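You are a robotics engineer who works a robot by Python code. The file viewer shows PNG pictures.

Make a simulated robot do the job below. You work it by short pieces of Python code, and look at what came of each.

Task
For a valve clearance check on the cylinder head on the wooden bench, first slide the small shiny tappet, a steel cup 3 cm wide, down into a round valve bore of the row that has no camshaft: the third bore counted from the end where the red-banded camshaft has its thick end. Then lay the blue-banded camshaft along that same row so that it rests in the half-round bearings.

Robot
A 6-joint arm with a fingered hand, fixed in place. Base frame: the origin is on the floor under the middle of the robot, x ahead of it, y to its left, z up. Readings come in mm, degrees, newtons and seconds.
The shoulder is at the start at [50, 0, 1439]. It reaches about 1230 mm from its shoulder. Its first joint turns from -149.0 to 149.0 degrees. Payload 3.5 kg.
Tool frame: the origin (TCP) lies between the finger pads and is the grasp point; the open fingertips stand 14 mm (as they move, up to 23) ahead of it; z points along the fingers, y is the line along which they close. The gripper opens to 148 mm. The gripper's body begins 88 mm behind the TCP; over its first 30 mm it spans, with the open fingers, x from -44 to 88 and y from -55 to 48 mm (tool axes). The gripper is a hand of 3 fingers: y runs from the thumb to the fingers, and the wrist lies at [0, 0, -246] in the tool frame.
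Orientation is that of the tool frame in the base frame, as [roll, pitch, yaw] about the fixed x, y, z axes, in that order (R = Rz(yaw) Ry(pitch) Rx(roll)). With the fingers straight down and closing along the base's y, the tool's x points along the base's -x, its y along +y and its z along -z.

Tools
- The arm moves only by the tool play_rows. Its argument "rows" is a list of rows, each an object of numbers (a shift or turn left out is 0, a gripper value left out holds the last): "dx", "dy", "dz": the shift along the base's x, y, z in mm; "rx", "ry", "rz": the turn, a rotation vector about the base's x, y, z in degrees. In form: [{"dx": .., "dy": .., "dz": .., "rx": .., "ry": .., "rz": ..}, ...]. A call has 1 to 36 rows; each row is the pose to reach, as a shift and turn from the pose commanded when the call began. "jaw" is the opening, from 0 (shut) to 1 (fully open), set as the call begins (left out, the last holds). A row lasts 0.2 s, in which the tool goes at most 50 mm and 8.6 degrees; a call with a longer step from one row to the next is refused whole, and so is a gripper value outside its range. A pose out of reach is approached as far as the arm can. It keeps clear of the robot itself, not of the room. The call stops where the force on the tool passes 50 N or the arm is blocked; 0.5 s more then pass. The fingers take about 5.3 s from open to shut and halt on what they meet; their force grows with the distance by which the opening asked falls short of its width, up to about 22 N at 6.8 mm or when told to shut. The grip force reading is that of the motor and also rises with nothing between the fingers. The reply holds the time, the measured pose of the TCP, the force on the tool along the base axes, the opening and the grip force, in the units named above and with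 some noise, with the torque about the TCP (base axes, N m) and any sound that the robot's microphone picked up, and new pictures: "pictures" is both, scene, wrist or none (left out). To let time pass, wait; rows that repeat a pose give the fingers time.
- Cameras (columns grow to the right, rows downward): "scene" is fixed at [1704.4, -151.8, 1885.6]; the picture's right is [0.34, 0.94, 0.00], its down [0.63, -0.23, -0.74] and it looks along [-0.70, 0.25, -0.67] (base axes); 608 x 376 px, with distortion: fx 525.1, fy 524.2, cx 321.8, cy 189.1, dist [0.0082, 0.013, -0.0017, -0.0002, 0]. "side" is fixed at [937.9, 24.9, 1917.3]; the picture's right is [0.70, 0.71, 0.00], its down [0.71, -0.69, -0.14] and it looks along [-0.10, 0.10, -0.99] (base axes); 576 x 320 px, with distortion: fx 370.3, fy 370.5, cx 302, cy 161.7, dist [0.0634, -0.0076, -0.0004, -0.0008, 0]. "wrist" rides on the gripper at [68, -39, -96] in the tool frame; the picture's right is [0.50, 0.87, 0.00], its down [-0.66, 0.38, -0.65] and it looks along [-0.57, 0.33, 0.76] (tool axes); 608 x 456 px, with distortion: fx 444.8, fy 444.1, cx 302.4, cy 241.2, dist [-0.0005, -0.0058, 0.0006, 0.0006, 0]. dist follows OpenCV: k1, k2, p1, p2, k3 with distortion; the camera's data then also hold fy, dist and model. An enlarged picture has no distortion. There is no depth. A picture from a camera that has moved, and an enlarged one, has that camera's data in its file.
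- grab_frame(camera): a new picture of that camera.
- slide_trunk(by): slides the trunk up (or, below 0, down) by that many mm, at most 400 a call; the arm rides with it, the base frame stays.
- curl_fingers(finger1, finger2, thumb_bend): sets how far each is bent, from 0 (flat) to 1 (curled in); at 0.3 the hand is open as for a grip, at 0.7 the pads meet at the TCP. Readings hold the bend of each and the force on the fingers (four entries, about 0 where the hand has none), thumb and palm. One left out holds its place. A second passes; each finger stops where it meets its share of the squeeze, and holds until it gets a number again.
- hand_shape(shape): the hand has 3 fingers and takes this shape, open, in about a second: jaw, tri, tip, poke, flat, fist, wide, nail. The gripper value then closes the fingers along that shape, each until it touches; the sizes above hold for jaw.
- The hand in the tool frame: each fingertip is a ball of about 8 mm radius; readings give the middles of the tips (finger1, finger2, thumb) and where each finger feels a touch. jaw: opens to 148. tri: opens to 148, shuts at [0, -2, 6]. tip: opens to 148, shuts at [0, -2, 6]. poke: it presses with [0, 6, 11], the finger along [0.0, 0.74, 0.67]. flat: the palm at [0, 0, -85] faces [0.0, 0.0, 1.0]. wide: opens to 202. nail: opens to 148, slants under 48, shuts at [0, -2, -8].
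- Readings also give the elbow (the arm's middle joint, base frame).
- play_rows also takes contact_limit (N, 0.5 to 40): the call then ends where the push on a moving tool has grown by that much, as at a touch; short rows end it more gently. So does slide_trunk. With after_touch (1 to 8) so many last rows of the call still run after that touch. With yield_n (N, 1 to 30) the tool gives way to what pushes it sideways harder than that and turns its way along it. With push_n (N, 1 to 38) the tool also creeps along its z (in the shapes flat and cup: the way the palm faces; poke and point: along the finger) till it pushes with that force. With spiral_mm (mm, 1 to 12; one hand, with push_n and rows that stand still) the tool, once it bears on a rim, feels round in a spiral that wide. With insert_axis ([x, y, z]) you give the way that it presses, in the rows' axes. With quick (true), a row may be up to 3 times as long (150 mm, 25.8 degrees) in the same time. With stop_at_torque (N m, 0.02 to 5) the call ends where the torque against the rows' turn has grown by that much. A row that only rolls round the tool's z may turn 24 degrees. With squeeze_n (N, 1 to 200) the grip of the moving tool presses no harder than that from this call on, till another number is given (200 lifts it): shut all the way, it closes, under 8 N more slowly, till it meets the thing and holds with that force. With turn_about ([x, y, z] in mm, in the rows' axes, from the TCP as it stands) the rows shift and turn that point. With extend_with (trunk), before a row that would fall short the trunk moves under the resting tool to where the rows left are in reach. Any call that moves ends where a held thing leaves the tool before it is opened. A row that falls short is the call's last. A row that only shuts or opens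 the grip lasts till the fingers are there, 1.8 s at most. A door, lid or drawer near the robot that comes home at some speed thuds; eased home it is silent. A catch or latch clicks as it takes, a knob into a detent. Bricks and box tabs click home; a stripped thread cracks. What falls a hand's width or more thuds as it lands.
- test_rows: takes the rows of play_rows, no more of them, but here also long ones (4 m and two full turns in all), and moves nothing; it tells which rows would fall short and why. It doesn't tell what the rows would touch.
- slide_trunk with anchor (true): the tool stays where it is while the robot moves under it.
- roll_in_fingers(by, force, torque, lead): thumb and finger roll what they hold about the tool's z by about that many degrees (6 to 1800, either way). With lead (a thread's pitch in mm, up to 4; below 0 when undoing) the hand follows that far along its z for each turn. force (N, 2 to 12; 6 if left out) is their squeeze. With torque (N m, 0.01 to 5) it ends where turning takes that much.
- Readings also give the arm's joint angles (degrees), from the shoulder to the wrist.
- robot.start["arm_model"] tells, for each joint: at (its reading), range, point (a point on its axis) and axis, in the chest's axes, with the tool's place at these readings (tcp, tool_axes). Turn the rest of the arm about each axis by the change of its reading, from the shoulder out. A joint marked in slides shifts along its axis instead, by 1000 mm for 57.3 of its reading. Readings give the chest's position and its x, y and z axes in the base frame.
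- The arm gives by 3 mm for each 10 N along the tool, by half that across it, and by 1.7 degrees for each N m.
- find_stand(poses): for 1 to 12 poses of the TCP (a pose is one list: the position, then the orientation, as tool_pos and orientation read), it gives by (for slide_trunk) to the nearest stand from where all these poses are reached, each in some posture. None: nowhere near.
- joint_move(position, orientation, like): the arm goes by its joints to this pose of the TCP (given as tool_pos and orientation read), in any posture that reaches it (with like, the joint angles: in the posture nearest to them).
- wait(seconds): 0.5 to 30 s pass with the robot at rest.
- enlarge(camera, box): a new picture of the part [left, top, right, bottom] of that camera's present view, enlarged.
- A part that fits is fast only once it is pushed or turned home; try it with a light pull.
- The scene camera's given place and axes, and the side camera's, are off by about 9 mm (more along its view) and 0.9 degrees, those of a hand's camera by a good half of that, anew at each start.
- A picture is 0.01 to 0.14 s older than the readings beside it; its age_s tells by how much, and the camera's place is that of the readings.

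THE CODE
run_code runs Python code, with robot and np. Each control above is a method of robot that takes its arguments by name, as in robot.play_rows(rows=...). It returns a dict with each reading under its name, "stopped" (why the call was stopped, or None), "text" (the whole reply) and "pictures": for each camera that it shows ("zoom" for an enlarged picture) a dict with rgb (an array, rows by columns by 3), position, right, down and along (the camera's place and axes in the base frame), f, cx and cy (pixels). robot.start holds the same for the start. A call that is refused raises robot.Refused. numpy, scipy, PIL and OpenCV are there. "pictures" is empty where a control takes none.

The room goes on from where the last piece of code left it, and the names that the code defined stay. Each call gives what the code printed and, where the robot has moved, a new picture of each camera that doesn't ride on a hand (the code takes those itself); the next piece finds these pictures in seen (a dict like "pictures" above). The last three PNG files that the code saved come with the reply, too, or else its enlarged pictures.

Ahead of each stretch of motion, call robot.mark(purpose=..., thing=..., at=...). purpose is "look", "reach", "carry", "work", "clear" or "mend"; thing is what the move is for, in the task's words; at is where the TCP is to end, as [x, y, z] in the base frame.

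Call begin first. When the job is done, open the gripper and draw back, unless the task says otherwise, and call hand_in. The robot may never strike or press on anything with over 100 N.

Request:
begin()

```text
The code runs in /workdir/runs/start0.
time: 0.0
tool_pos: [646.0, 177.4, 1192.4]
orientation: [180.0, 0.0, -180.0]
force: [0.5, -0.8, 0.7]
ft_torque: [0.01, 0.0, -0.01]
grip_width: 148.0
grasp_force: 0.1
shape: jaw
bend: [0.3, 0.3, 0.3]
finger forces: [0.0, 0.0, 0.0, 0.0, 0.0, 0.0]
fingertips: [[70.8, 40.8, 6.8], [-70.4, 42.1, 6.0], [-0.6, -82.1, 5.5]]
joint angles: [-16.6, 0.0, 5.2, 5.2, 0.0, -90.0, -73.4]
elbow: [547.8, 148.1, 1438.4]
trunk travel left (down, up): [-954.0, 16.0]
chest position: [0.8, 0.1, 1439.5]
chest axes: [[1.0, 0.0, 0.0], [0.0, 1.0, -0.0001], [0.0, 0.0001, 1.0]]
at 0 s; pictures: scene, side
```

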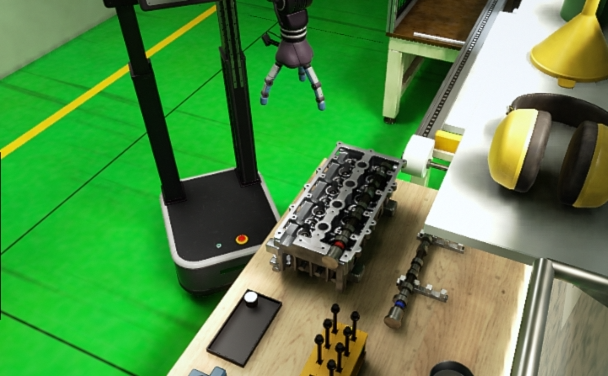

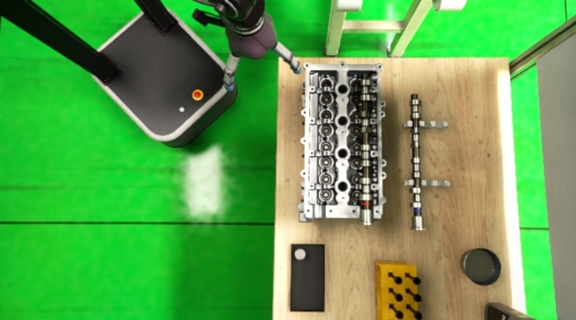

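```python
from PIL import Image
import json
print({k:(v if k not in('pictures','text') else None) for k,v in robot.start.items()})
def save(p,name):
    Image.fromarray(p['rgb']).save(name)
def meta(p): return {k:v for k,v in p.items() if k!='rgb'}
for k,p in robot.start['pictures'].items(): print(k,meta(p),p['rgb'].shape)
z1=robot.enlarge(camera='side',box=[280,50,470,240])['pictures']['zoom']; save(z1,'z1.png'); print(meta(z1),z1['rgb'].shape)
z2=robot.enlarge(camera='scene',box=[250,130,480,340])['pictures']['zoom']; save(z2,'z2.png')
w=robot.grab_frame(camera='wrist')['pictures']['wrist']; save(w,'w.png'); print(meta(w))
```

```text
{'stopped': None, 'text': None, 'time': 0.0, 'tool_pos': [646.0, 177.4, 1192.4], 'orientation': [180.0, 0.0, -180.0], 'force': [0.5, -0.8, 0.7], 'ft_torque': [0.01, 0.0, -0.01], 'grip_width': 148.0, 'grasp_force': 0.1, 'shape': 'jaw', 'bend': [0.3, 0.3, 0.3], 'finger forces': [0.0, 0.0, 0.0, 0.0, 0.0, 0.0], 'fingertips': [[70.8, 40.8, 6.8], [-70.4, 42.1, 6.0], [-0.6, -82.1, 5.5]], 'joint angles': [-16.6, 0.0, 5.2, 5.2, 0.0, -90.0, -73.4], 'elbow': [547.8, 148.1, 1438.4], 'trunk travel left (down, up)': [-954.0, 16.0], 'chest position': [0.8, 0.1, 1439.5], 'chest axes': [[1.0, 0.0, 0.0], [0.0, 1.0, -0.0001], [0.0, 0.0001, 1.0]], 'pictures': None, 'arm_model': {'at': [-16.59, 0.0, 5.21, 5.21, -0.01, -90.0, -73.4], 'range': [[-147.0, 147.0], [0.0, 0.0], [0.0, 16.0], [0.0, 16.0], [-164.0, 164.0], [-115.0, 115.0], [-172.0, 172.0]], 'point': [[50.0, -0.1, -109.9], [50.1, -0.1, 0.1], [443.8, 117.2, 0.1], [550.1, 148.9, 0.1], [550.1, 148.9, 0.1], [645.9, 177.4, 0.1], [645.9, 177.4, -64.9]], 'axis': [[0.0, 0.0001, -1.0], [0.0, 0.0, 0.0], [0.9584, 0.2856, 0.0], [0.9584, 0.2856, 0.0], [0.9584, 0.2856, 0.0], [0.2856, -0.9584, 0.0], [0.0, 0.0, -1.0]],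 'slides': [False, False, True, True, False, False, False], 'tcp': [645.9, 177.4, -245.6], 'tool_axes': [[-1.0, 0.0001, 0.0], [0.0001, 1.0, 0.0], [0.0, 0.0, -1.0]]}}
scene {'position': array([1704.4, -151.8, 1885.6]), 'right': array([0.3378, 0.9412, 0.    ]), 'down': array([ 0.6323, -0.2269, -0.7407]), 'along': array([-0.6972,  0.2502, -0.6718]), 'f': 525.1, 'cx': 321.8, 'cy': 189.1, 'fy': 524.2, 'dist': array([ 0.0082,  0.013 , -0.0017, -0.0002,  0.    ]), 'model': 'radial', 'age_s': 0.118} (376, 608, 3)
wrist {'position': array([ 577.9,  138.5, 1288.7]), 'right': array([-5.009e-01,  8.656e-01, -7.000e-04]), 'down': array([0.6547, 0.3793, 0.6538]), 'along': array([ 0.5662,  0.327 , -0.7567]), 'f': 444.8, 'cx': 302.4, 'cy': 241.2, 'fy': 444.1, 'dist': array([-0.0005, -0.0058,  0.0006,  0.0006,  0.    ]), 'model': 'radial', 'age_s': 0.107} (456, 608, 3)
side {'position': array([ 937.9,   24.9, 1917.3]), 'right': array([0.7001, 0.714 , 0.    ]), 'down': array([ 0.7073, -0.6934, -0.1375]), 'along': array([-0.0982,  0.0963, -0.9905]), 'f': 370.3, 'cx': 302.0, 'cy': 161.7, 'fy': 370.5, 'dist': array([ 0.0634, -0.0076, -0.0004, -0.0008,  0.    ]), 'model': 'radial', 'age_s': 0.101} (320, 576, 3)
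{'position': array([ 937.9,   24.9, 1917.3]), 'right': array([0.7001, 0.714 , 0.    ]), 'down': array([ 0.7073, -0.6934, -0.1375]), 'along': array([-0.0982,  0.0963, -0.9905]), 'f': 627.2, 'cx': 165.9, 'cy': 187.8, 'age_s': 0.101} (320, 576, 3)
{'position': array([ 577.9,  138.5, 1288.7]), 'right': array([-5.009e-01,  8.656e-01, -7.000e-04]), 'down': array([0.6547, 0.3793, 0.6538]), 'along': array([ 0.5662,  0.327 , -0.7567]), 'f': 444.8, 'cx': 302.4, 'cy': 241.2, 'fy': 444.1, 'dist': array([-0.0005, -0.0058,  0.0006,  0.0006,  0.    ]), 'model': 'radial', 'age_s': 0.107}
at 0 s; pictures: z1.png, z2.png, w.png
```

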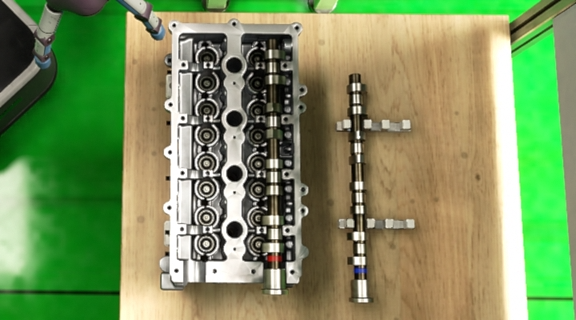

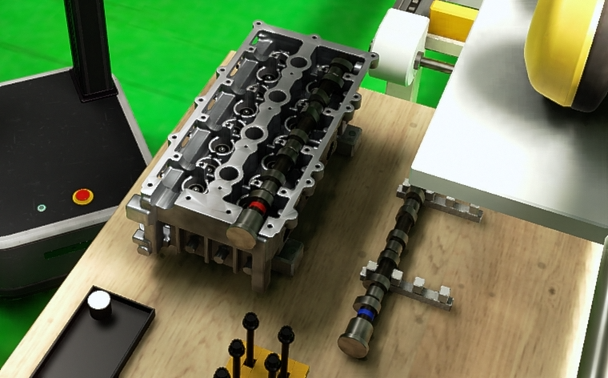

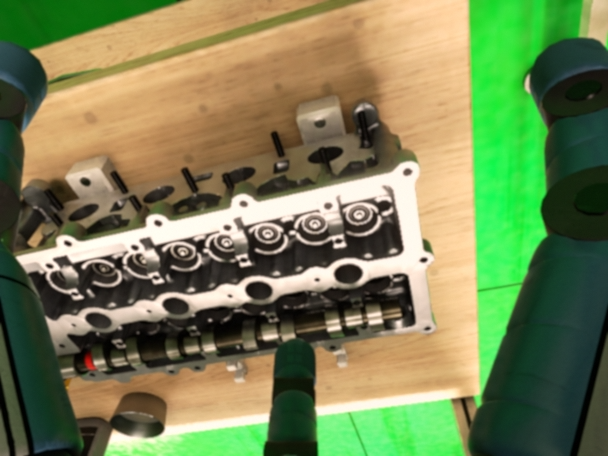

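```python
import cv2
def zoom(cam,box,name,scale=2):
    p=robot.enlarge(camera=cam,box=box)['pictures']['zoom']
    im=Image.fromarray(p['rgb']); 
    if scale!=1: im=im.resize((im.width*scale,im.height*scale),Image.BICUBIC)
    im.save(name); p['scale']=scale
    print(name,meta(p),p['rgb'].shape)
    return p
S1=zoom('side',[290,160,398,232],'s1.png')
S2=zoom('side',[290,110,398,182],'s2.png')
S3=zoom('side',[290,55,398,127],'s3.png')
```

```text
s1.png {'position': array([ 937.9,   24.9, 1917.3]), 'right': array([0.7001, 0.714 , 0.    ]), 'down': array([ 0.7073, -0.6934, -0.1375]), 'along': array([-0.0982,  0.0963, -0.9905]), 'f': 1651.0, 'cx': 101.4, 'cy': 7.5, 'age_s': 0.101, 'scale': 2} (320, 576, 3)
s2.png {'position': array([ 937.9,   24.9, 1917.3]), 'right': array([0.7001, 0.714 , 0.    ]), 'down': array([ 0.7073, -0.6934, -0.1375]), 'along': array([-0.0982,  0.0963, -0.9905]), 'f': 1647.3, 'cx': 101.8, 'cy': 229.6, 'age_s': 0.101, 'scale': 2} (320, 576, 3)
s3.png {'position': array([ 937.9,   24.9, 1917.3]), 'right': array([0.7001, 0.714 , 0.    ]), 'down': array([ 0.7073, -0.6934, -0.1375]), 'along': array([-0.0982,  0.0963, -0.9905]), 'f': 1658.5, 'cx': 100.7, 'cy': 474.6, 'age_s': 0.101, 'scale': 2} (320, 576, 3)
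at 0 s; pictures: s1.png, s2.png, s3.png
```

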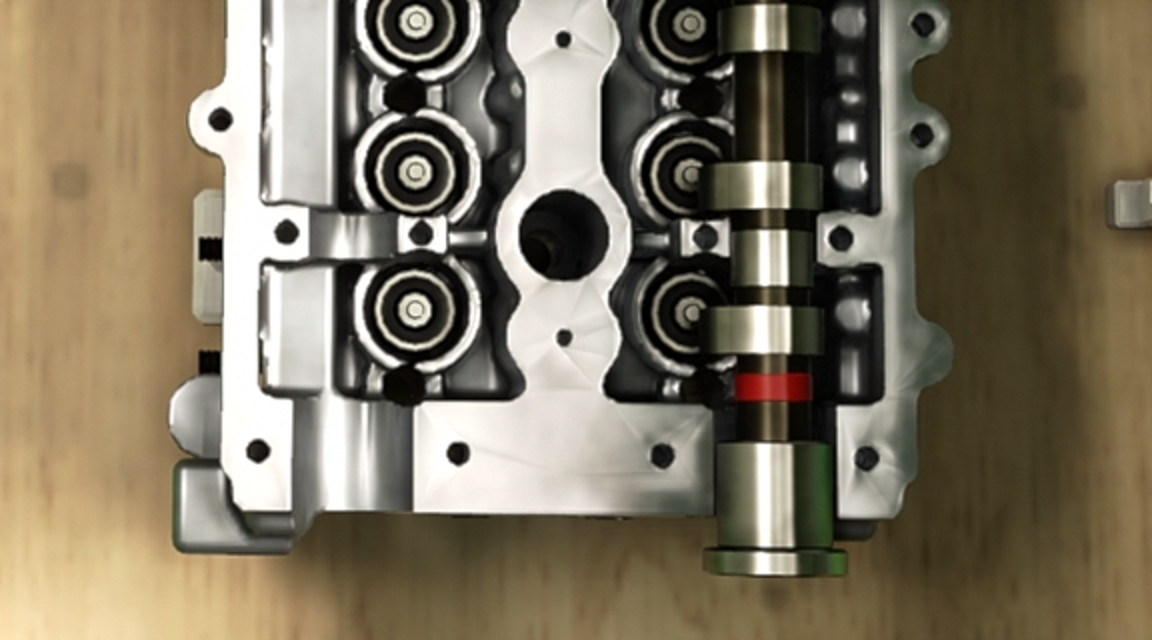

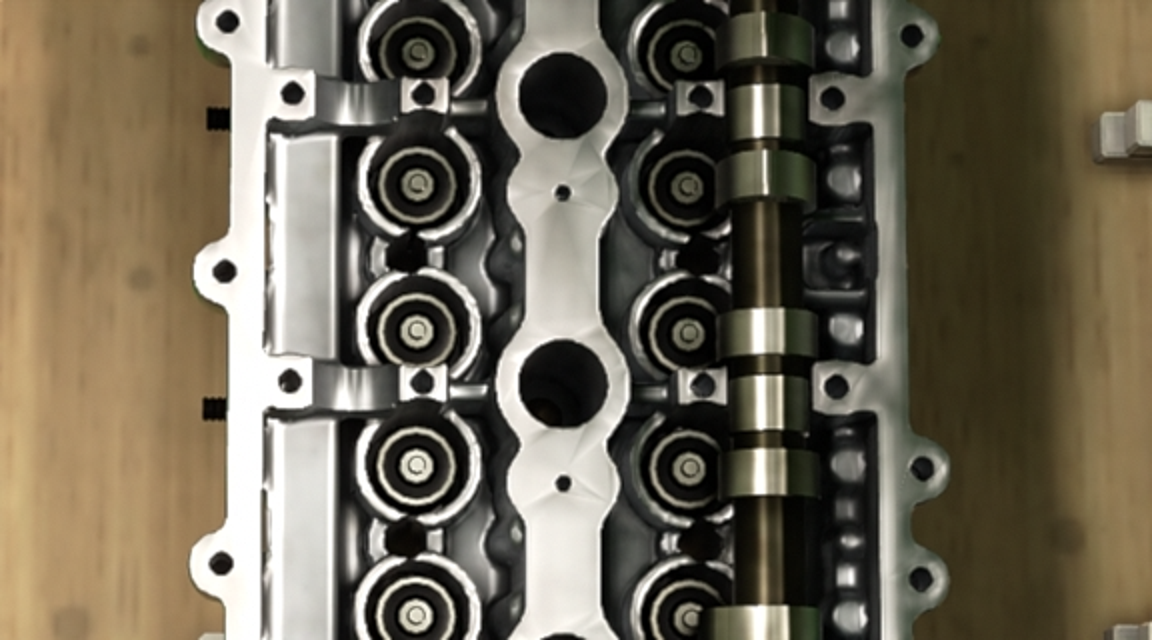

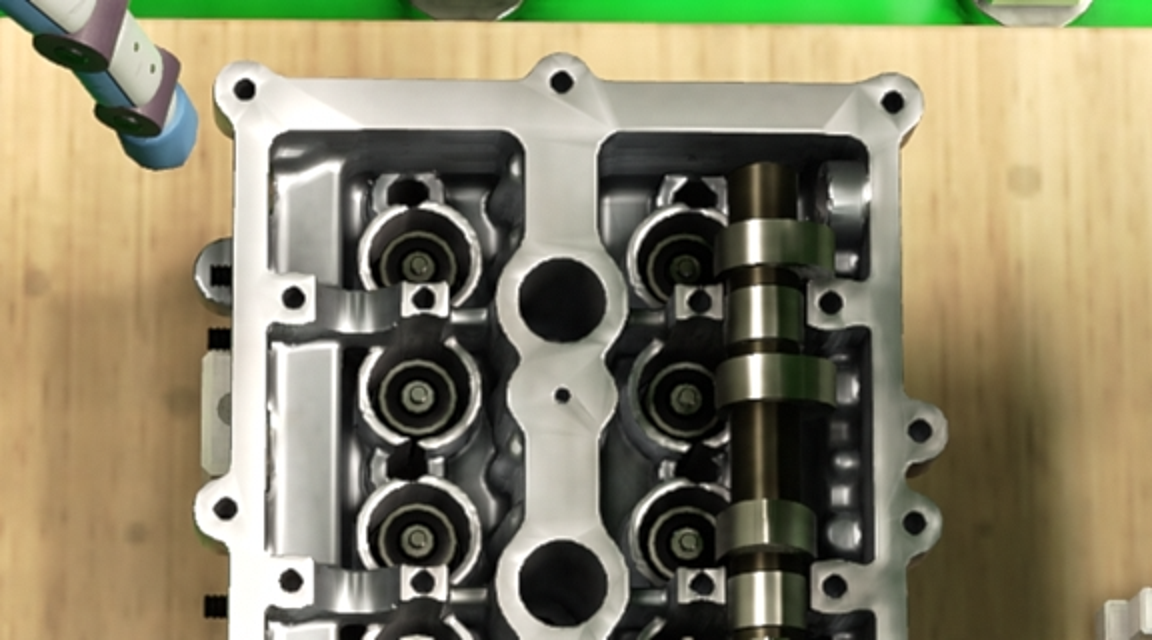

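```python
W1=zoom('wrist',[0,190,220,390],'w1.png')
W2=zoom('wrist',[120,170,320,370],'w2.png')
W3=zoom('wrist',[260,140,460,360],'w3.png')
```

```text
w1.png {'position': array([ 577.9,  138.5, 1288.7]), 'right': array([-5.009e-01,  8.656e-01, -7.000e-04]), 'down': array([0.6547, 0.3793, 0.6538]), 'along': array([ 0.5662,  0.327 , -0.7567]), 'f': 1006.4, 'cx': 738.5, 'cy': 116.5, 'age_s': 0.107, 'scale': 2} (454, 608, 3)
w2.png {'position': array([ 577.9,  138.5, 1288.7]), 'right': array([-5.009e-01,  8.656e-01, -7.000e-04]), 'down': array([0.6547, 0.3793, 0.6538]), 'along': array([ 0.5662,  0.327 , -0.7567]), 'f': 1008.1, 'cx': 490.9, 'cy': 161.9, 'age_s': 0.107, 'scale': 2} (454, 608, 3)
w3.png {'position': array([ 577.9,  138.5, 1288.7]), 'right': array([-5.009e-01,  8.656e-01, -7.000e-04]), 'down': array([0.6547, 0.3793, 0.6538]), 'along': array([ 0.5662,  0.327 , -0.7567]), 'f': 917.0, 'cx': 185.3, 'cy': 209.0, 'age_s': 0.107, 'scale': 2} (454, 608, 3)
at 0 s; pictures: w1.png, w2.png, w3.png
```

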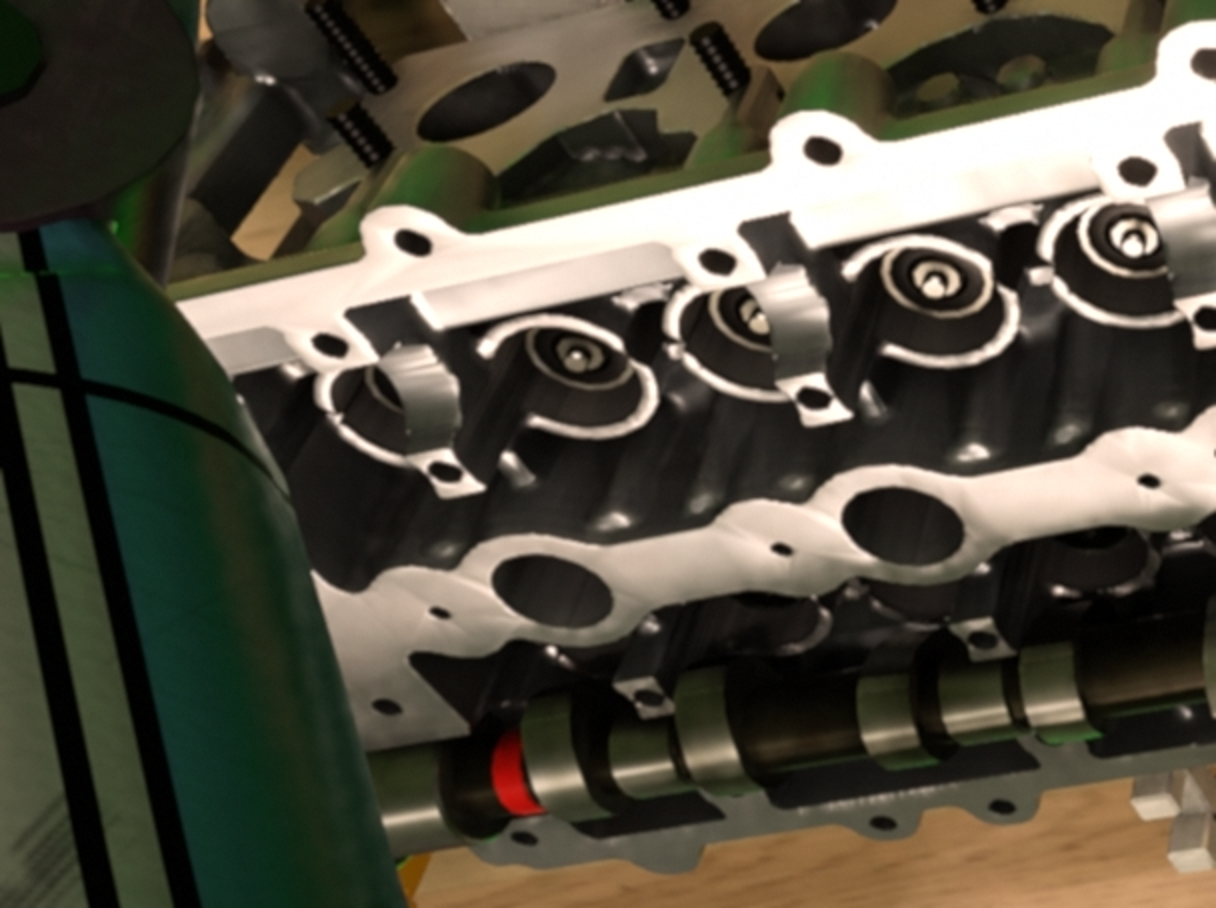

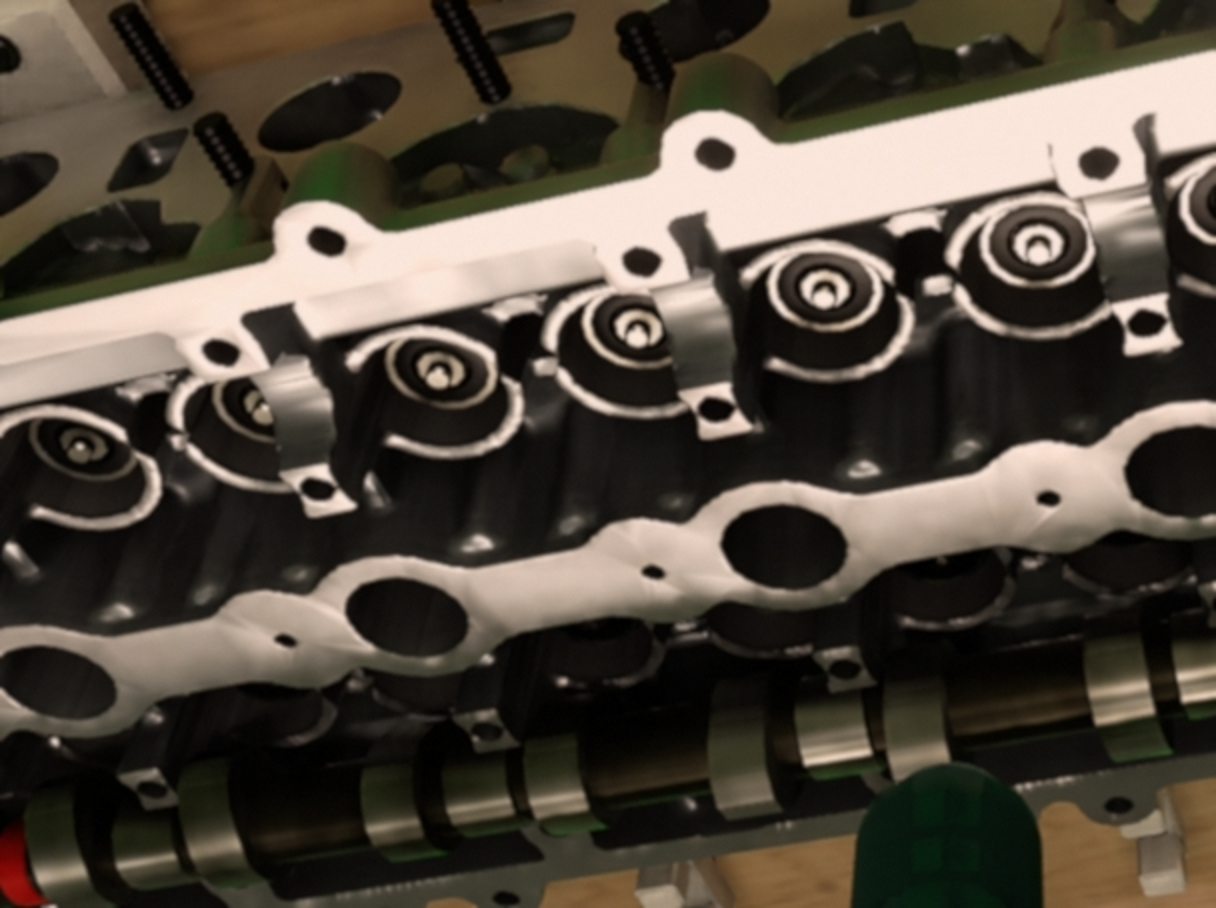

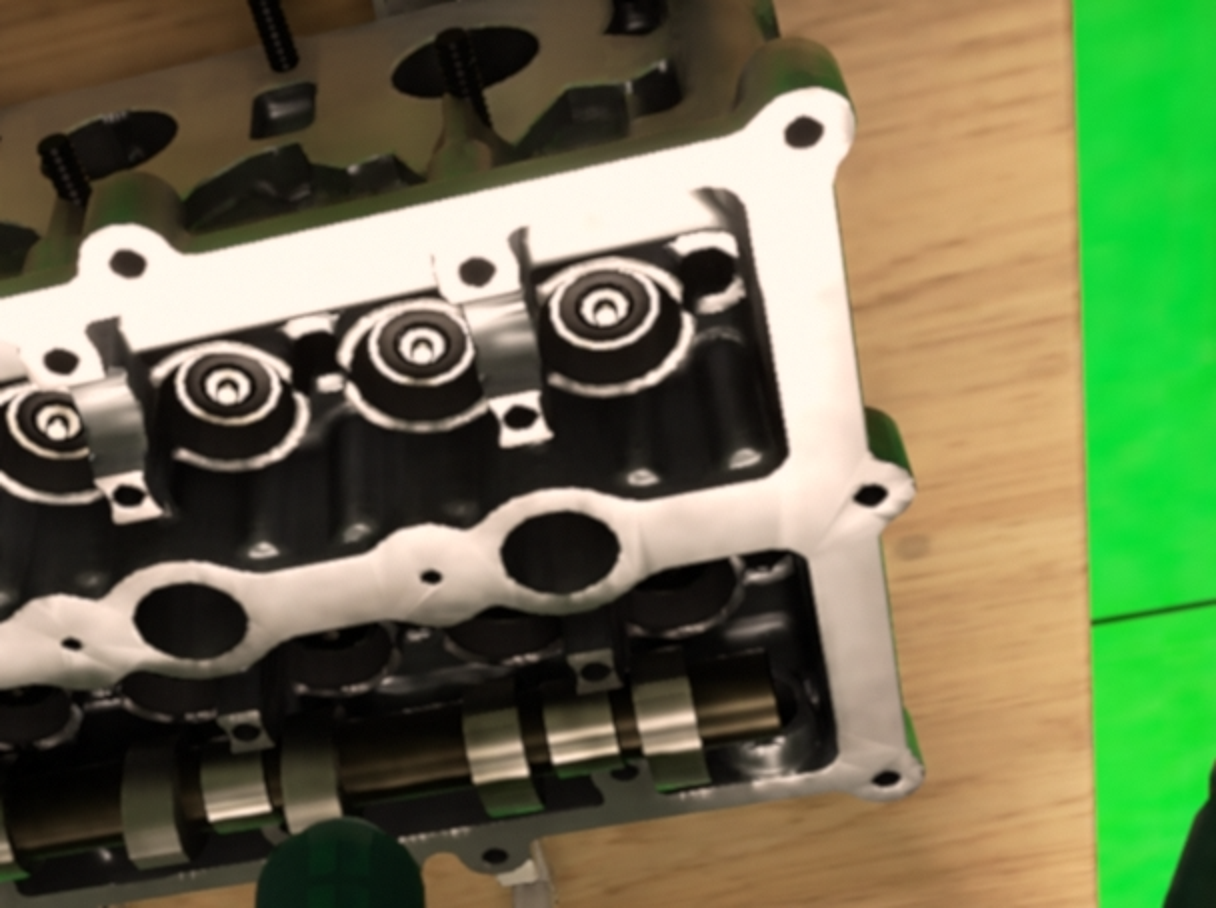

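```python
C1=zoom('scene',[262,200,382,290],'c1.png')
C2=zoom('scene',[295,135,415,225],'c2.png')
C3=zoom('scene',[200,280,300,372],'c3.png')
```

```text
c1.png {'position': array([1704.4, -151.8, 1885.6]), 'right': array([0.3378, 0.9412, 0.    ]), 'down': array([ 0.6323, -0.2269, -0.7407]), 'along': array([-0.6972,  0.2502, -0.6718]), 'f': 2198.2, 'cx': 303.0, 'cy': -45.9, 'age_s': 0.118, 'scale': 2} (378, 608, 3)
c2.png {'position': array([1704.4, -151.8, 1885.6]), 'right': array([0.3378, 0.9412, 0.    ]), 'down': array([ 0.6323, -0.2269, -0.7407]), 'along': array([-0.6972,  0.2502, -0.6718]), 'f': 2200.2, 'cx': 164.7, 'cy': 226.8, 'age_s': 0.118, 'scale': 2} (378, 608, 3)
c3.png {'position': array([1704.4, -151.8, 1885.6]), 'right': array([0.3378, 0.9412, 0.    ]), 'down': array([ 0.6323, -0.2269, -0.7407]), 'along': array([-0.6972,  0.2502, -0.6718]), 'f': 2150.0, 'cx': 597.9, 'cy': -373.2, 'age_s': 0.118, 'scale': 2} (378, 608, 3)
at 0 s; pictures: c1.png, c2.png, c3.png
```

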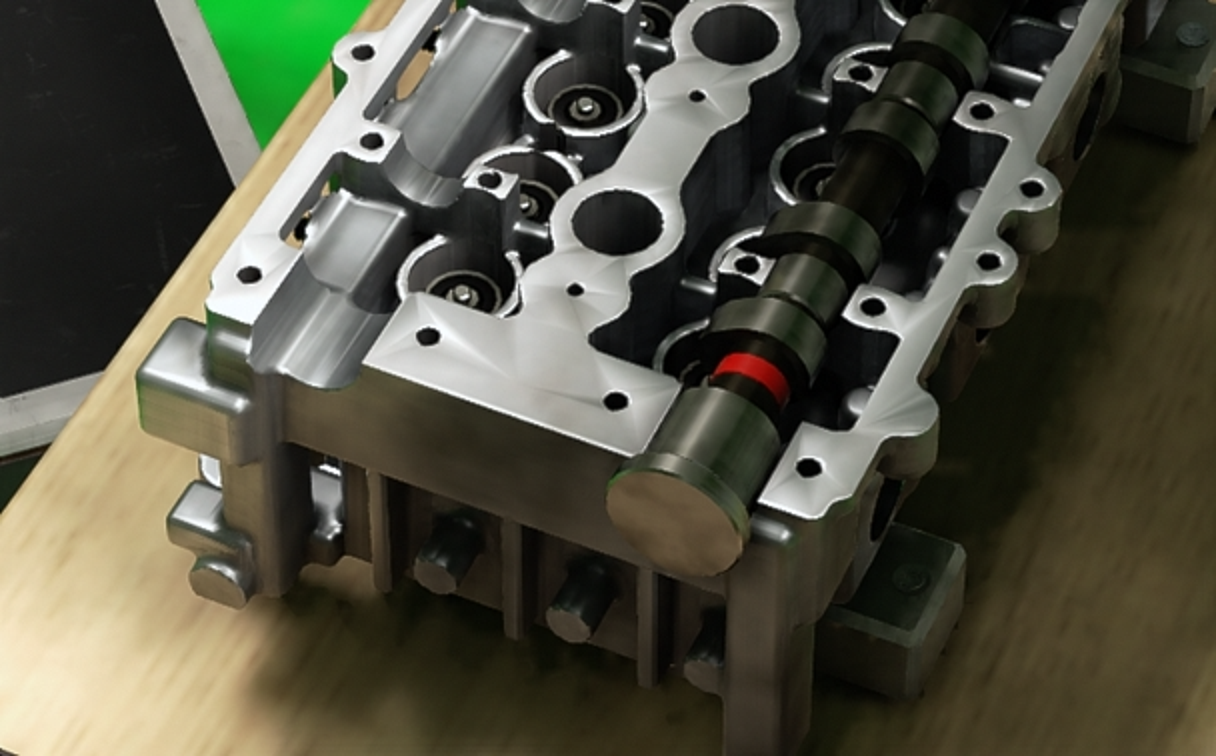

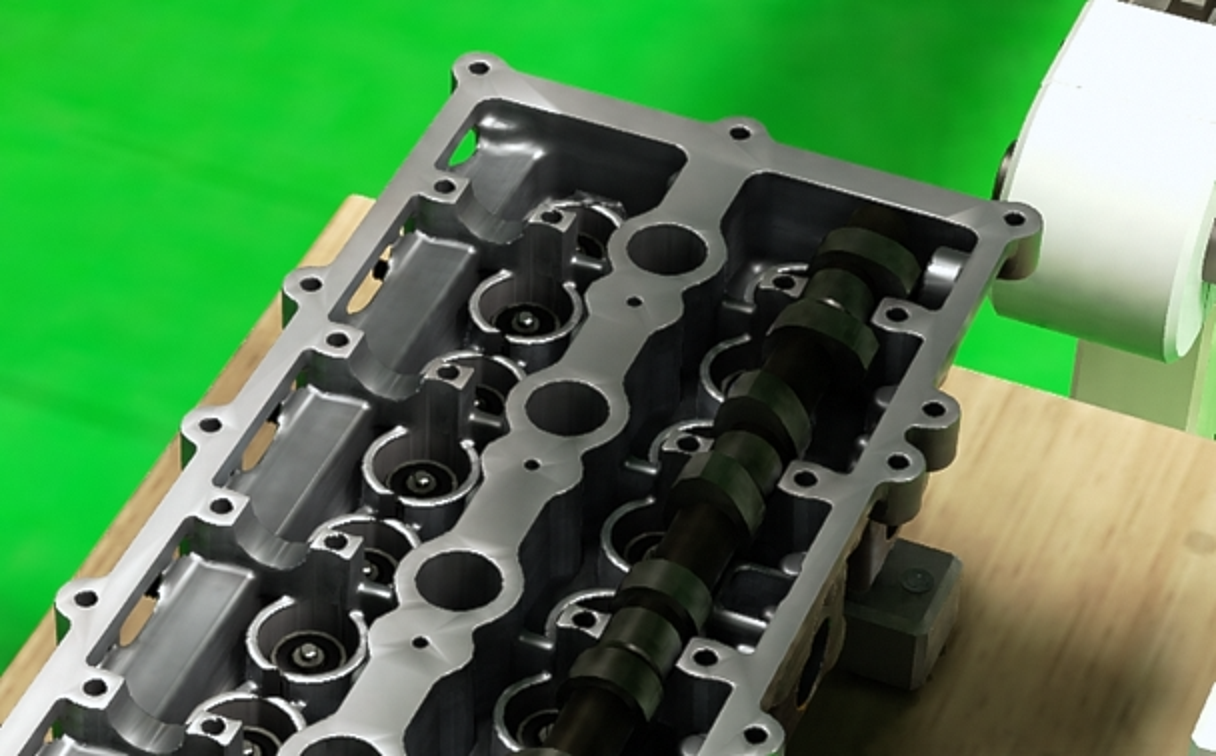

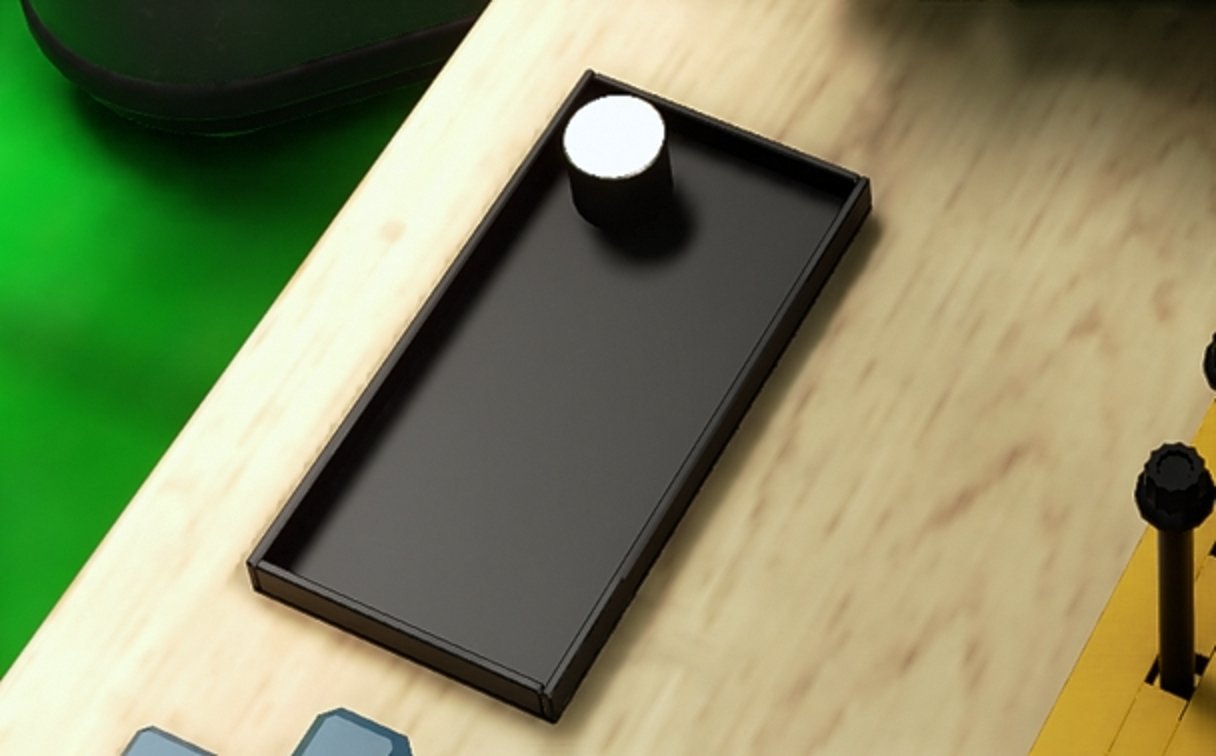

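```python
S4=zoom('side',[270,235,350,289],'s4.png')
S5=zoom('side',[380,160,470,235],'s5.png')
S6=zoom('side',[380,88,470,163],'s6.png')
```

```text
s4.png {'position': array([ 937.9,   24.9, 1917.3]), 'right': array([0.7001, 0.714 , 0.    ]), 'down': array([ 0.7073, -0.6934, -0.1375]), 'along': array([-0.0982,  0.0963, -0.9905]), 'f': 2222.2, 'cx': 239.8, 'cy': -438.6, 'age_s': 0.101, 'scale': 2} (320, 576, 3)
s5.png {'position': array([ 937.9,   24.9, 1917.3]), 'right': array([0.7001, 0.714 , 0.    ]), 'down': array([ 0.7073, -0.6934, -0.1375]), 'along': array([-0.0982,  0.0963, -0.9905]), 'f': 1588.3, 'cx': -235.0, 'cy': 7.2, 'age_s': 0.101, 'scale': 2} (320, 576, 3)
s6.png {'position': array([ 937.9,   24.9, 1917.3]), 'right': array([0.7001, 0.714 , 0.    ]), 'down': array([ 0.7073, -0.6934, -0.1375]), 'along': array([-0.0982,  0.0963, -0.9905]), 'f': 1588.3, 'cx': -234.8, 'cy': 314.4, 'age_s': 0.101, 'scale': 2} (320, 576, 3)
at 0 s; pictures: s4.png, s5.png, s6.png
```

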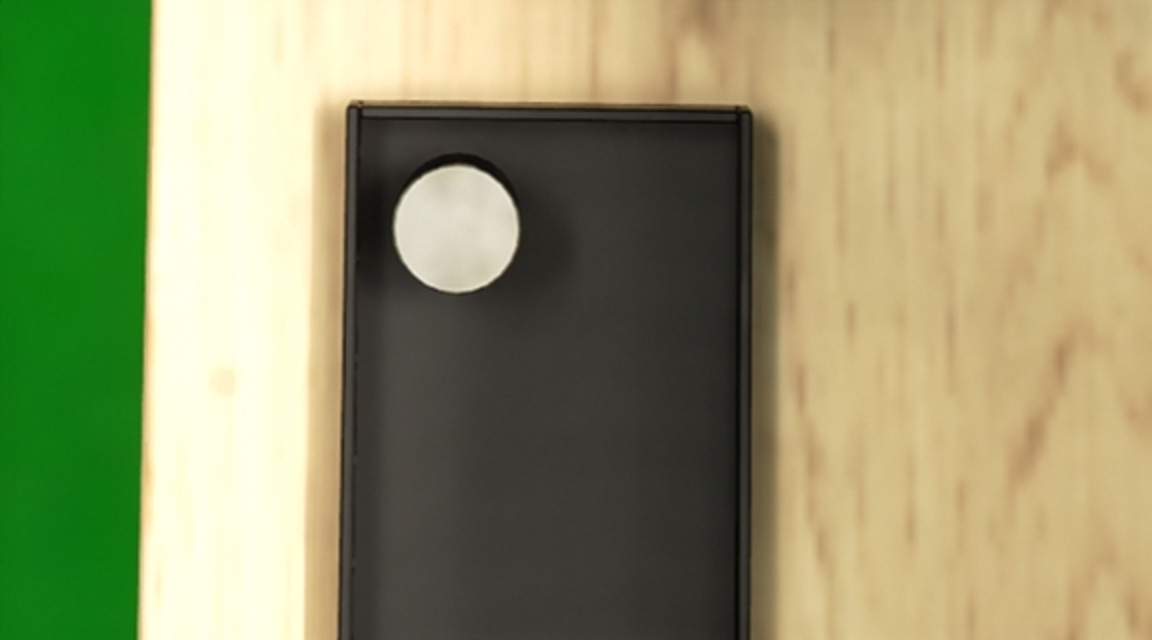

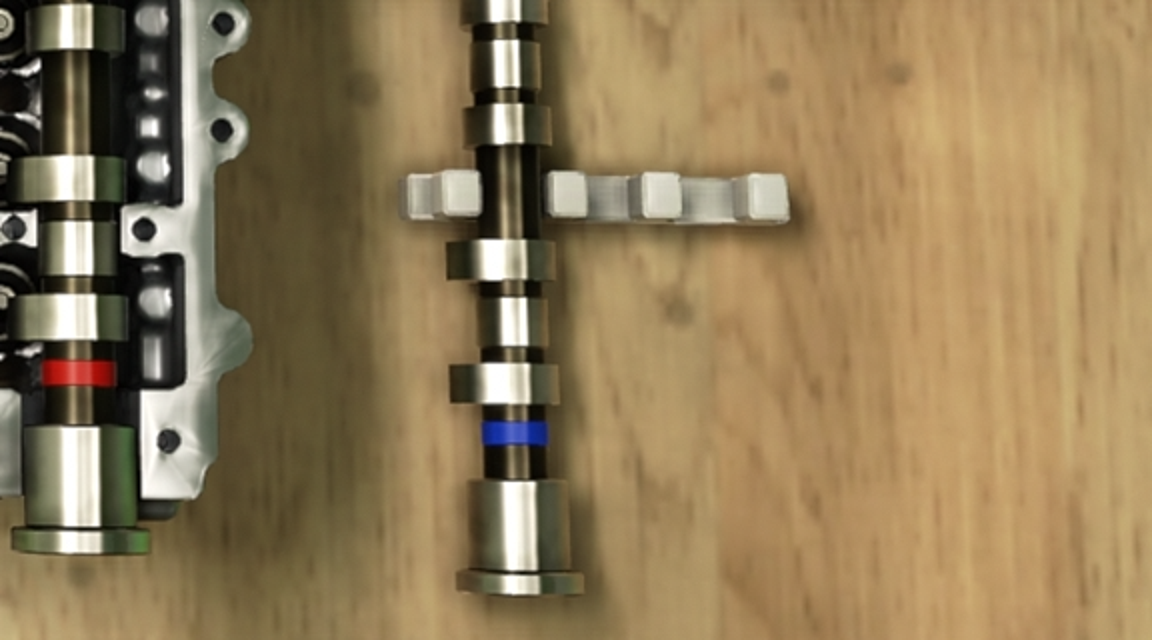

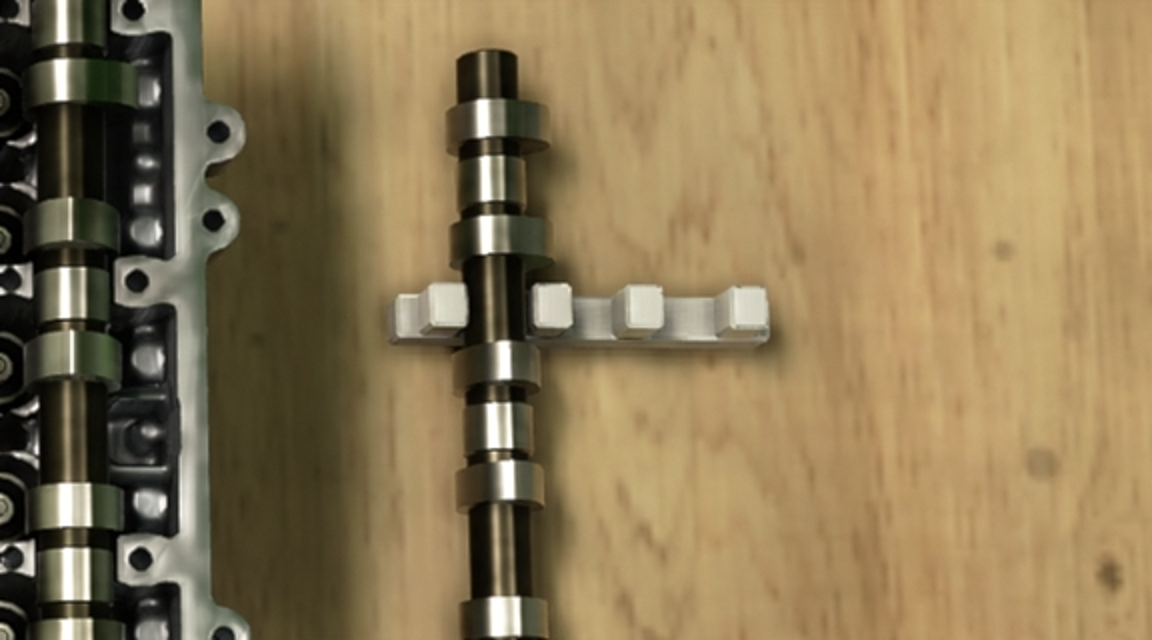

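```python
from scipy.spatial.transform import Rotation as Rot
from scipy.optimize import least_squares
from scipy import ndimage as ndi
np.set_printoptions(precision=2,suppress=True,linewidth=150)
for p in (S1,S2,S3,S4,S5,S6): p['cam']='side'
for p in (C1,C2,C3): p['cam']='scene'
for p in (W1,W2,W3): p['cam']='wrist'
V=dict(s1=S1,s2=S2,s3=S3,s4=S4,s5=S5,s6=S6,c1=C1,c2=C2,c3=C3,w1=W1,w2=W2,w3=W3)
raw='''L1 s1 220 119 s2 221 563 w1 413 242 c1 362 51 c2 85 598
L2 s2 224 271 w1 822 150 w2 326 240 c2 209 425
L3 s2 226 21 s3 225 508 w2 714 153 w3 127 263 c2 309 285
L4 s3 245 89 w3 803 131 c2 479 68
M s3 561 81 w3 870 494 c2 740 133
R4 s3 892 101 w3 886 777 c2 1014 219
BL0 s1 257 451 c1 248 274
BL1 s1 287 232 w1 329 345 c1 372 141 c2 95 687
BL2 s2 290 380 w1 717 261 w2 220 352 c2 220 505
BL3 s2 293 93 s3 291 580 w1 1136 170 w2 641 261 w3 61 360 c2 338 340
BL4 s3 293 298 w2 1099 162 w3 477 271 c2 444 187
BI0 s1 458 453 c1 428 336
BI1 s1 421 234 w1 445 471 c1 489 179 c2 213 726
BI2 s2 422 383 w1 815 398 w2 319 488 c2 336 541
BI3 s2 424 93 s3 422 581 w2 716 409 w3 128 495 c2 449 372
BI4 s3 424 298 w2 1146 321 w3 519 416 c2 552 217
RI0 s1 662 455 w1 386 707 c1 616 400
RI1 s1 705 237 w1 647 697 c1 747 264
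RI2 s2 703 384 w1 983 639 w2 486 731 c1 860 73 c2 583 619
RI3 s2 701 96 s3 702 583 w2 845 668 w3 245 732 c2 689 443
RI4 s3 699 300 w3 595 671 c2 784 282
RO0 s1 867 458 w1 523 838 c1 808 467
RO1 s1 841 238 c1 872 306
RO2 s2 835 386 c1 982 111 c2 705 657
RO3 s2 832 98 c2 804 478
RO4 s3 830 302 c2 897 314
E1 s1 921 134 w1 883 823 c1 988 261
E2 s1 923 23 w1 1002 807 c1 1031 188
E3 s3 914 522 c2 898 461
E4 s3 919 430 w2 1118 805 w3 495 856 c2 933 409
H1 s1 565 337 w1 438 612 c1 575 289
H2 s1 563 39 s2 564 483 w1 781 549 w2 285 640 c1 697 96 c2 420 642
H3 s2 563 192 w1 1149 481 w2 653 571 w3 71 644 c2 531 464
H4 s3 562 395 w2 1048 498 w3 431 576 c2 634 301'''
def refine(p,u,v,r=11):
    # u,v in native px of p ; dark blob centroid
    g=p['rgb'].astype(float).mean(2)
    g=cv2.resize(g,None,fx=4,fy=4,interpolation=cv2.INTER_CUBIC)
    U,Vv=int(round((u+.5)*4-.5)),int(round((v+.5)*4-.5)); R=int(r*4)
    x0,y0=max(U-R,0),max(Vv-R,0)
    s=g[y0:Vv+R+1,x0:U+R+1]
    if s.size==0 or not(3<=U<g.shape[1]-3 and 3<=Vv<g.shape[0]-3): return None
    c=g[Vv-3:Vv+4,U-3:U+4].mean(); hi=np.percentile(s,80)
    lab,n=ndi.label(s<(c+hi)/2); l=lab[Vv-y0,U-x0]
    if l==0: return None
    m=lab==l
    if m[0].any() or m[-1].any() or m[:,0].any() or m[:,-1].any(): return None
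    yy,xx=np.nonzero(m)
    return ((xx.mean()+x0+.5)/4-.5,(yy.mean()+y0+.5)/4-.5)
OBS=[]
for ln in raw.split('\n'):
    t=ln.split(); n=t[0]
    for i in range(1,len(t),3):
        u,v=(float(t[i+1])+.5)/2-.5,(float(t[i+2])+.5)/2-.5
        r=refine(V[t[i]],u,v,13 if t[i][0]=='w' else 10)
        if r is not None and np.hypot(r[0]-u,r[1]-v)<1.2: u,v=r
        else: print('manual',n,t[i],end='; ')
        OBS.append((n,t[i],u,v))
CORR={c:np.zeros(6) for c in('side','scene','wrist')}
def camRt(p,corr=None):
    c=(corr or CORR)[p['cam']]
    if '_R' not in p:
        R=np.array([p['right'],p['down'],p['along']]).T
        u,s,vt=np.linalg.svd(R); p['_R']=u@vt
    R=p['_R']
    t=np.array(p['position'])+R@c[:3]
    return R@Rot.from_rotvec(np.radians(c[3:])).as_matrix(),t
def proj(p,X,corr=None):
    R,t=camRt(p,corr); q=(np.asarray(X,float)-t)@R
    x=q[...,0]/q[...,2]; y=q[...,1]/q[...,2]
    if 'dist' in p:
        k1,k2,p1,p2,k3=p['dist']; r2=x*x+y*y; d=1+k1*r2+k2*r2*r2
        x,y=x*d+2*p1*x*y+p2*(r2+2*x*x),y*d+p1*(r2+2*y*y)+2*p2*x*y
    return np.stack([p['f']*x+p['cx'],p.get('fy',p['f'])*y+p['cy']],-1)
def ray(p,u,v):
    R,t=camRt(p)
    if 'dist' in p:
        K=np.array([[p['f'],0,p['cx']],[0,p['fy'],p['cy']],[0,0,1]])
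        x,y=cv2.undistortPoints(np.array([[[u,v]]],float),K,np.array(p['dist'])).ravel()
    else: x,y=(u-p['cx'])/p['f'],(v-p['cy'])/p['f']
    d=R@np.array([x,y,1]); return t,d/np.linalg.norm(d)
def n2(u,v,s=2): return (u+.5)/s-.5,(v+.5)/s-.5
def tri(obs):
    A=np.zeros((3,3));b=np.zeros(3);rs=[]
    for p,u,v in obs:
        t,d=ray(p,u,v); M=np.eye(3)-np.outer(d,d); A+=M;b+=M@t; rs.append((M,t))
    X=np.linalg.solve(A,b); return X,[round(float(np.linalg.norm(M@(X-t))),2) for M,t in rs]
def onz(p,u,v,z):
    t,d=ray(p,u,v); return t+d*(z-t[2])/d[2]
names=sorted({o[0] for o in OBS})
P={n:tri([(V[o[1]],o[2],o[3]) for o in OBS if o[0]==n])[0] for n in names}
PLANE=set(names)
EXTRA=[] # (view, X known, u, v, sigma px)
def ba():
    global P,CORR,Jlast
    names=sorted({o[0] for o in OBS}); idx={n:i for i,n in enumerate(names)}
    for n in names:
        if n not in P: P[n]=tri([(V[o[1]],o[2],o[3]) for o in OBS if o[0]==n])[0]
    cams=['side','scene','wrist']
    x0=np.concatenate([CORR[c] for c in cams]+[P[n] for n in names])
    byv={}
    for n,v,u,w in OBS: byv.setdefault(v,[]).append((idx[n],u,w))
    byv={k:np.array(v) for k,v in byv.items()}
    pl=[idx[n] for n in names if n in PLANE]
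    def res(x):
        corr={c:x[6*i:6*i+6] for i,c in enumerate(cams)}; X=x[18:].reshape(-1,3); r=[]
        for v,a in byv.items():
            r.append(((proj(V[v],X[a[:,0].astype(int)],corr)-a[:,1:])/V[v].get('sig',0.4)).ravel())
        for v,Xk,u,w,s in EXTRA: r.append((proj(V[v],Xk,corr)-[u,w])/s)
        r.append((X[pl,2]-X[pl,2].mean())/0.3)
        for c in cams:
            k=0.55 if c=='wrist' else 1
            r.append(corr[c]/(k*np.array([4.5,4.5,8,.55,.55,.55])))
        return np.concatenate(r)
    s=least_squares(res,x0,loss='soft_l1',f_scale=2)
    CORR={c:s.x[6*i:6*i+6] for i,c in enumerate(cams)}
    P.update({n:s.x[18+3*i:21+3*i] for n,i in idx.items()})
    sd=np.sqrt(np.diag(np.linalg.inv(s.jac.T@s.jac)))
    for i,c in enumerate(cams): print(c,CORR[c],'sd',sd[6*i:6*i+6])
    print('pt sd',sd[18+3*idx['BI2']:21+3*idx['BI2']])
    print({v:round(float(np.sqrt(((proj(V[v],s.x[18:].reshape(-1,3)[a[:,0].astype(int)])-a[:,1:])**2).mean())),2) for v,a in byv.items()})
ba()
for n in names: print(n,P[n])
```

```text
manual BI1 s1; manual BI1 w1; manual BI2 s2; manual BI2 w1; manual BI2 w2; manual BI3 s2; manual BI3 s3; manual BI3 w2; manual BI3 w3; manual BI4 w2; manual BI4 w3; manual RI1 s1; manual RI1 w1; manual RI2 s2; manual RI2 w1; manual RI2 w2; manual RI2 c2; manual RI3 s2; manual RI3 s3; manual RI3 w2; manual RI3 w3; manual RI3 c2; manual RI4 s3; manual RI4 w3; manual RI4 c2; manual E2 s1; side [-3.    0.59 13.08  0.03 -0.39 -0.31] sd [3.37 2.98 5.32 0.16 0.21 0.2 ]
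scene [ 4.01  6.37 -0.37 -0.09  0.32  0.34] sd [3.85 3.98 7.1  0.07 0.15 0.15]
wrist [ 0.38  0.85 -9.92 -0.09 -0.42 -0.04] sd [2.29 2.41 4.43 0.08 0.14 0.15]
pt sd [3.02 2.47 4.08]
{'s1': 0.12, 's2': 0.2, 'w1': 0.13, 'c1': 0.15, 'c2': 0.13, 'w2': 0.16, 's3': 0.14, 'w3': 0.19}
BI0 [ 973.44   71.69 1033.02]
BI1 [ 925.8   105.05 1032.94]
BI2 [ 869.68  160.96 1032.83]
BI3 [ 813.48  216.62 1033.  ]
BI4 [ 757.37  272.28 1032.81]
BL0 [ 936.55   34.56 1033.02]
BL1 [ 900.83   79.84 1033.03]
BL2 [ 844.77  135.54 1033.03]
BL3 [ 788.68  191.27 1033.03]
BL4 [ 732.53  247.05 1033.01]
E1 [ 999.4   218.48 1033.04]
E2 [ 978.94  240.16 1033.03]
E3 [ 894.31  322.96 1033.01]
E4 [ 877.39  342.59 1033.03]
H1 [ 971.3   112.99 1033.  ]
H2 [ 915.24  168.69 1033.  ]
H3 [ 859.18  224.41 1033.02]
H4 [ 803.08  280.09 1033.04]
L1 [ 867.21   88.12 1033.07]
L2 [ 811.16  143.82 1033.02]
L3 [ 762.07  192.57 1032.99]
L4 [ 680.61  279.   1033.03]
M [ 739.83  342.85 1033.05]
R4 [ 807.32  403.91 1032.97]
RI0 [1010.98  109.54 1033.01]
RI1 [ 978.56  158.23 1033.09]
RI2 [ 922.38  214.12 1033.11]
RI3 [ 866.34  270.01 1033.08]
RI4 [ 810.15  325.73 1033.08]
RO0 [1048.58  147.28 1032.98]
RO1 [1003.71  183.67 1033.01]
RO2 [ 947.71  239.36 1033.06]
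RO3 [ 891.54  295.18 1032.99]
RO4 [ 835.5   350.81 1033.05]
at 0 s; pictures: none, as the robot has not moved
```

```python
def headframe():
    global HO,HR
    a=sum(P[k+'4']-P[k+'1'] for k in('BL','BI','RI','RO','H')); a[2]=0; a/=np.linalg.norm(a)
    b=np.array([a[1],-a[0],0]); HR=np.array([b,a,[0,0,1]]).T
    HO=(P['BL2']+P['BI2'])/2; HO[2]=np.mean([P[n][2] for n in PLANE])
    print('HO',HO,'angle of a',np.degrees(np.arctan2(a[1],a[0])))
headframe()
toH=lambda X:(np.asarray(X)-HO)@HR
frH=lambda h:HO+np.asarray(h,float)@HR.T
for n in names: print(n,toH(P[n]),end='; ')
print()
T=lambda *o: tri([(V[o[i]],*n2(o[i+1],o[i+2])) for i in range(0,len(o),3)])
X,e=T('s4',457,228,'c3',614,136); print('tappet top',X,toH(X),e)
print('dia',np.linalg.norm(onz(S4,*n2(394,228),X[2])-onz(S4,*n2(520,228),X[2])))
for nm,o in dict(tray1=('s4',352,106,'c3',589,73),tray2=('s4',746,112,'c3',866,181),stem3=('s2',416,466,'w1',760,324,'w2',258,411),stem4=('s2',417,331,'w1',933,287,'w2',438,378,'c2',310,650),stem2=('s1',416,173,'w1',577,362,'c1',586,103)).items():
    X,e=T(*o); print(nm,X,toH(X),e)
u,v=proj(dict(robot.start['pictures']['side'],cam='side'),frH([17,-19,-25])); S7=zoom('side',[u-40,v-26,u+40,v+26],'s7.png'); S7['cam']='side'
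u,v=proj(dict(robot.start['pictures']['scene'],cam='scene'),frH([17,-19,-25])); C4=zoom('scene',[u-40,v-30,u+40,v+30],'c4.png'); C4['cam']='scene'
u,v=proj(dict(robot.start['pictures']['wrist'],cam='wrist'),frH([17,-5,-25])); W4=zoom('wrist',[u-50,v-38,u+50,v+38],'w4.png'); W4['cam']='wrist'
V.update(s7=S7,c4=C4,w4=W4)
```

```text
HO [ 857.23  148.25 1033.01] angle of a 135.1835942676499
BI0 [  27.61 -136.4     0.01]; BI1 [ 17.69 -79.1   -0.07]; BI2 [17.79  0.12 -0.19]; BI3 [17.67 79.22 -0.02]; BI4 [ 17.6  158.26  -0.21]; BL0 [ -24.74 -136.41    0.01]; BL1 [-17.8  -79.15   0.02]; BL2 [-17.79  -0.12   0.01]; BL3 [-17.8   78.95   0.02]; BL4 [-17.81 158.09  -0.  ]; E1 [150.03 -51.35   0.03]; E2 [150.99 -21.55   0.01]; E3 [150.07  96.83  -0.  ]; E4 [152.07 122.68   0.01]; H1 [  55.39 -105.78   -0.01]; H2 [ 55.39 -26.75  -0.01]; H3 [55.4  52.29  0.  ]; H4 [ 55.36 131.34   0.03]; L1 [-35.62 -49.46   0.05]; L2 [-35.62  29.55   0.  ]; L3 [-35.63  98.74  -0.02]; L4 [-31.73 217.44   0.02]; M [ 55.3  220.44   0.03]; R4 [146.18 215.6   -0.05]; RI0 [  80.91 -136.35   -0.  ]; RI1 [ 92.6  -79.04   0.07]; RI2 [92.65  0.21  0.09]; RI3 [92.79 79.35  0.06]; RI4 [ 92.71 158.49   0.07]; RO0 [ 134.18 -136.42   -0.03]; RO1 [128.37 -78.95  -0.01]; RO2 [128.41   0.03   0.04]; RO3 [128.41  79.22  -0.02]; RO4 [128.37 158.19   0.04]; 
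tappet top [1001.55  -56.33  925.92] [ -43.4  -246.58 -107.1 ] [0.29, 0.29]
dia 27.069818409597296
tray1 [967.82 -56.01 911.4 ] [ -66.95 -222.42 -121.61] [0.38, 0.38]
tray2 [1028.72    5.29  911.37] [  19.46 -222.42 -121.64] [0.13, 0.13]
stem3 [ 883.19  146.98 1007.49] [ 17.4  -19.31 -25.52] [0.23, 0.54, 0.77]
stem4 [862.83 170.12 995.68] [ 19.46  11.44 -37.33] [9.1, 6.24, 6.37, 17.36]
stem2 [ 906.13  125.37 1023.17] [ 18.23 -50.82  -9.84] [11.36, 10.0, 16.65]
s7.png {'position': array([ 937.9,   24.9, 1917.3]), 'right': array([0.7 , 0.71, 0.  ]), 'down': array([ 0.71, -0.69, -0.14]), 'along': array([-0.1 ,  0.1 , -0.99]), 'f': 2281.0, 'cx': 142.9, 'cy': 156.4, 'age_s': 0.101, 'scale': 2} (320, 576, 3)
c4.png {'position': array([1704.4, -151.8, 1885.6]), 'right': array([0.34, 0.94, 0.  ]), 'down': array([ 0.63, -0.23, -0.74]), 'along': array([-0.7 ,  0.25, -0.67]), 'f': 3297.2, 'cx': 322.9, 'cy': 43.3, 'age_s': 0.118, 'scale': 2} (378, 608, 3)
w4.png {'position': array([ 577.9,  138.5, 1288.7]), 'right': array([-0.5 ,  0.87, -0.  ]), 'down': array([0.65, 0.38, 0.65]), 'along': array([ 0.57,  0.33, -0.76]), 'f': 2652.7, 'cx': 1168.9, 'cy': 127.4, 'age_s': 0.107, 'scale': 2} (454, 608, 3)
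at 0 s; pictures: s7.png, c4.png, w4.png
```

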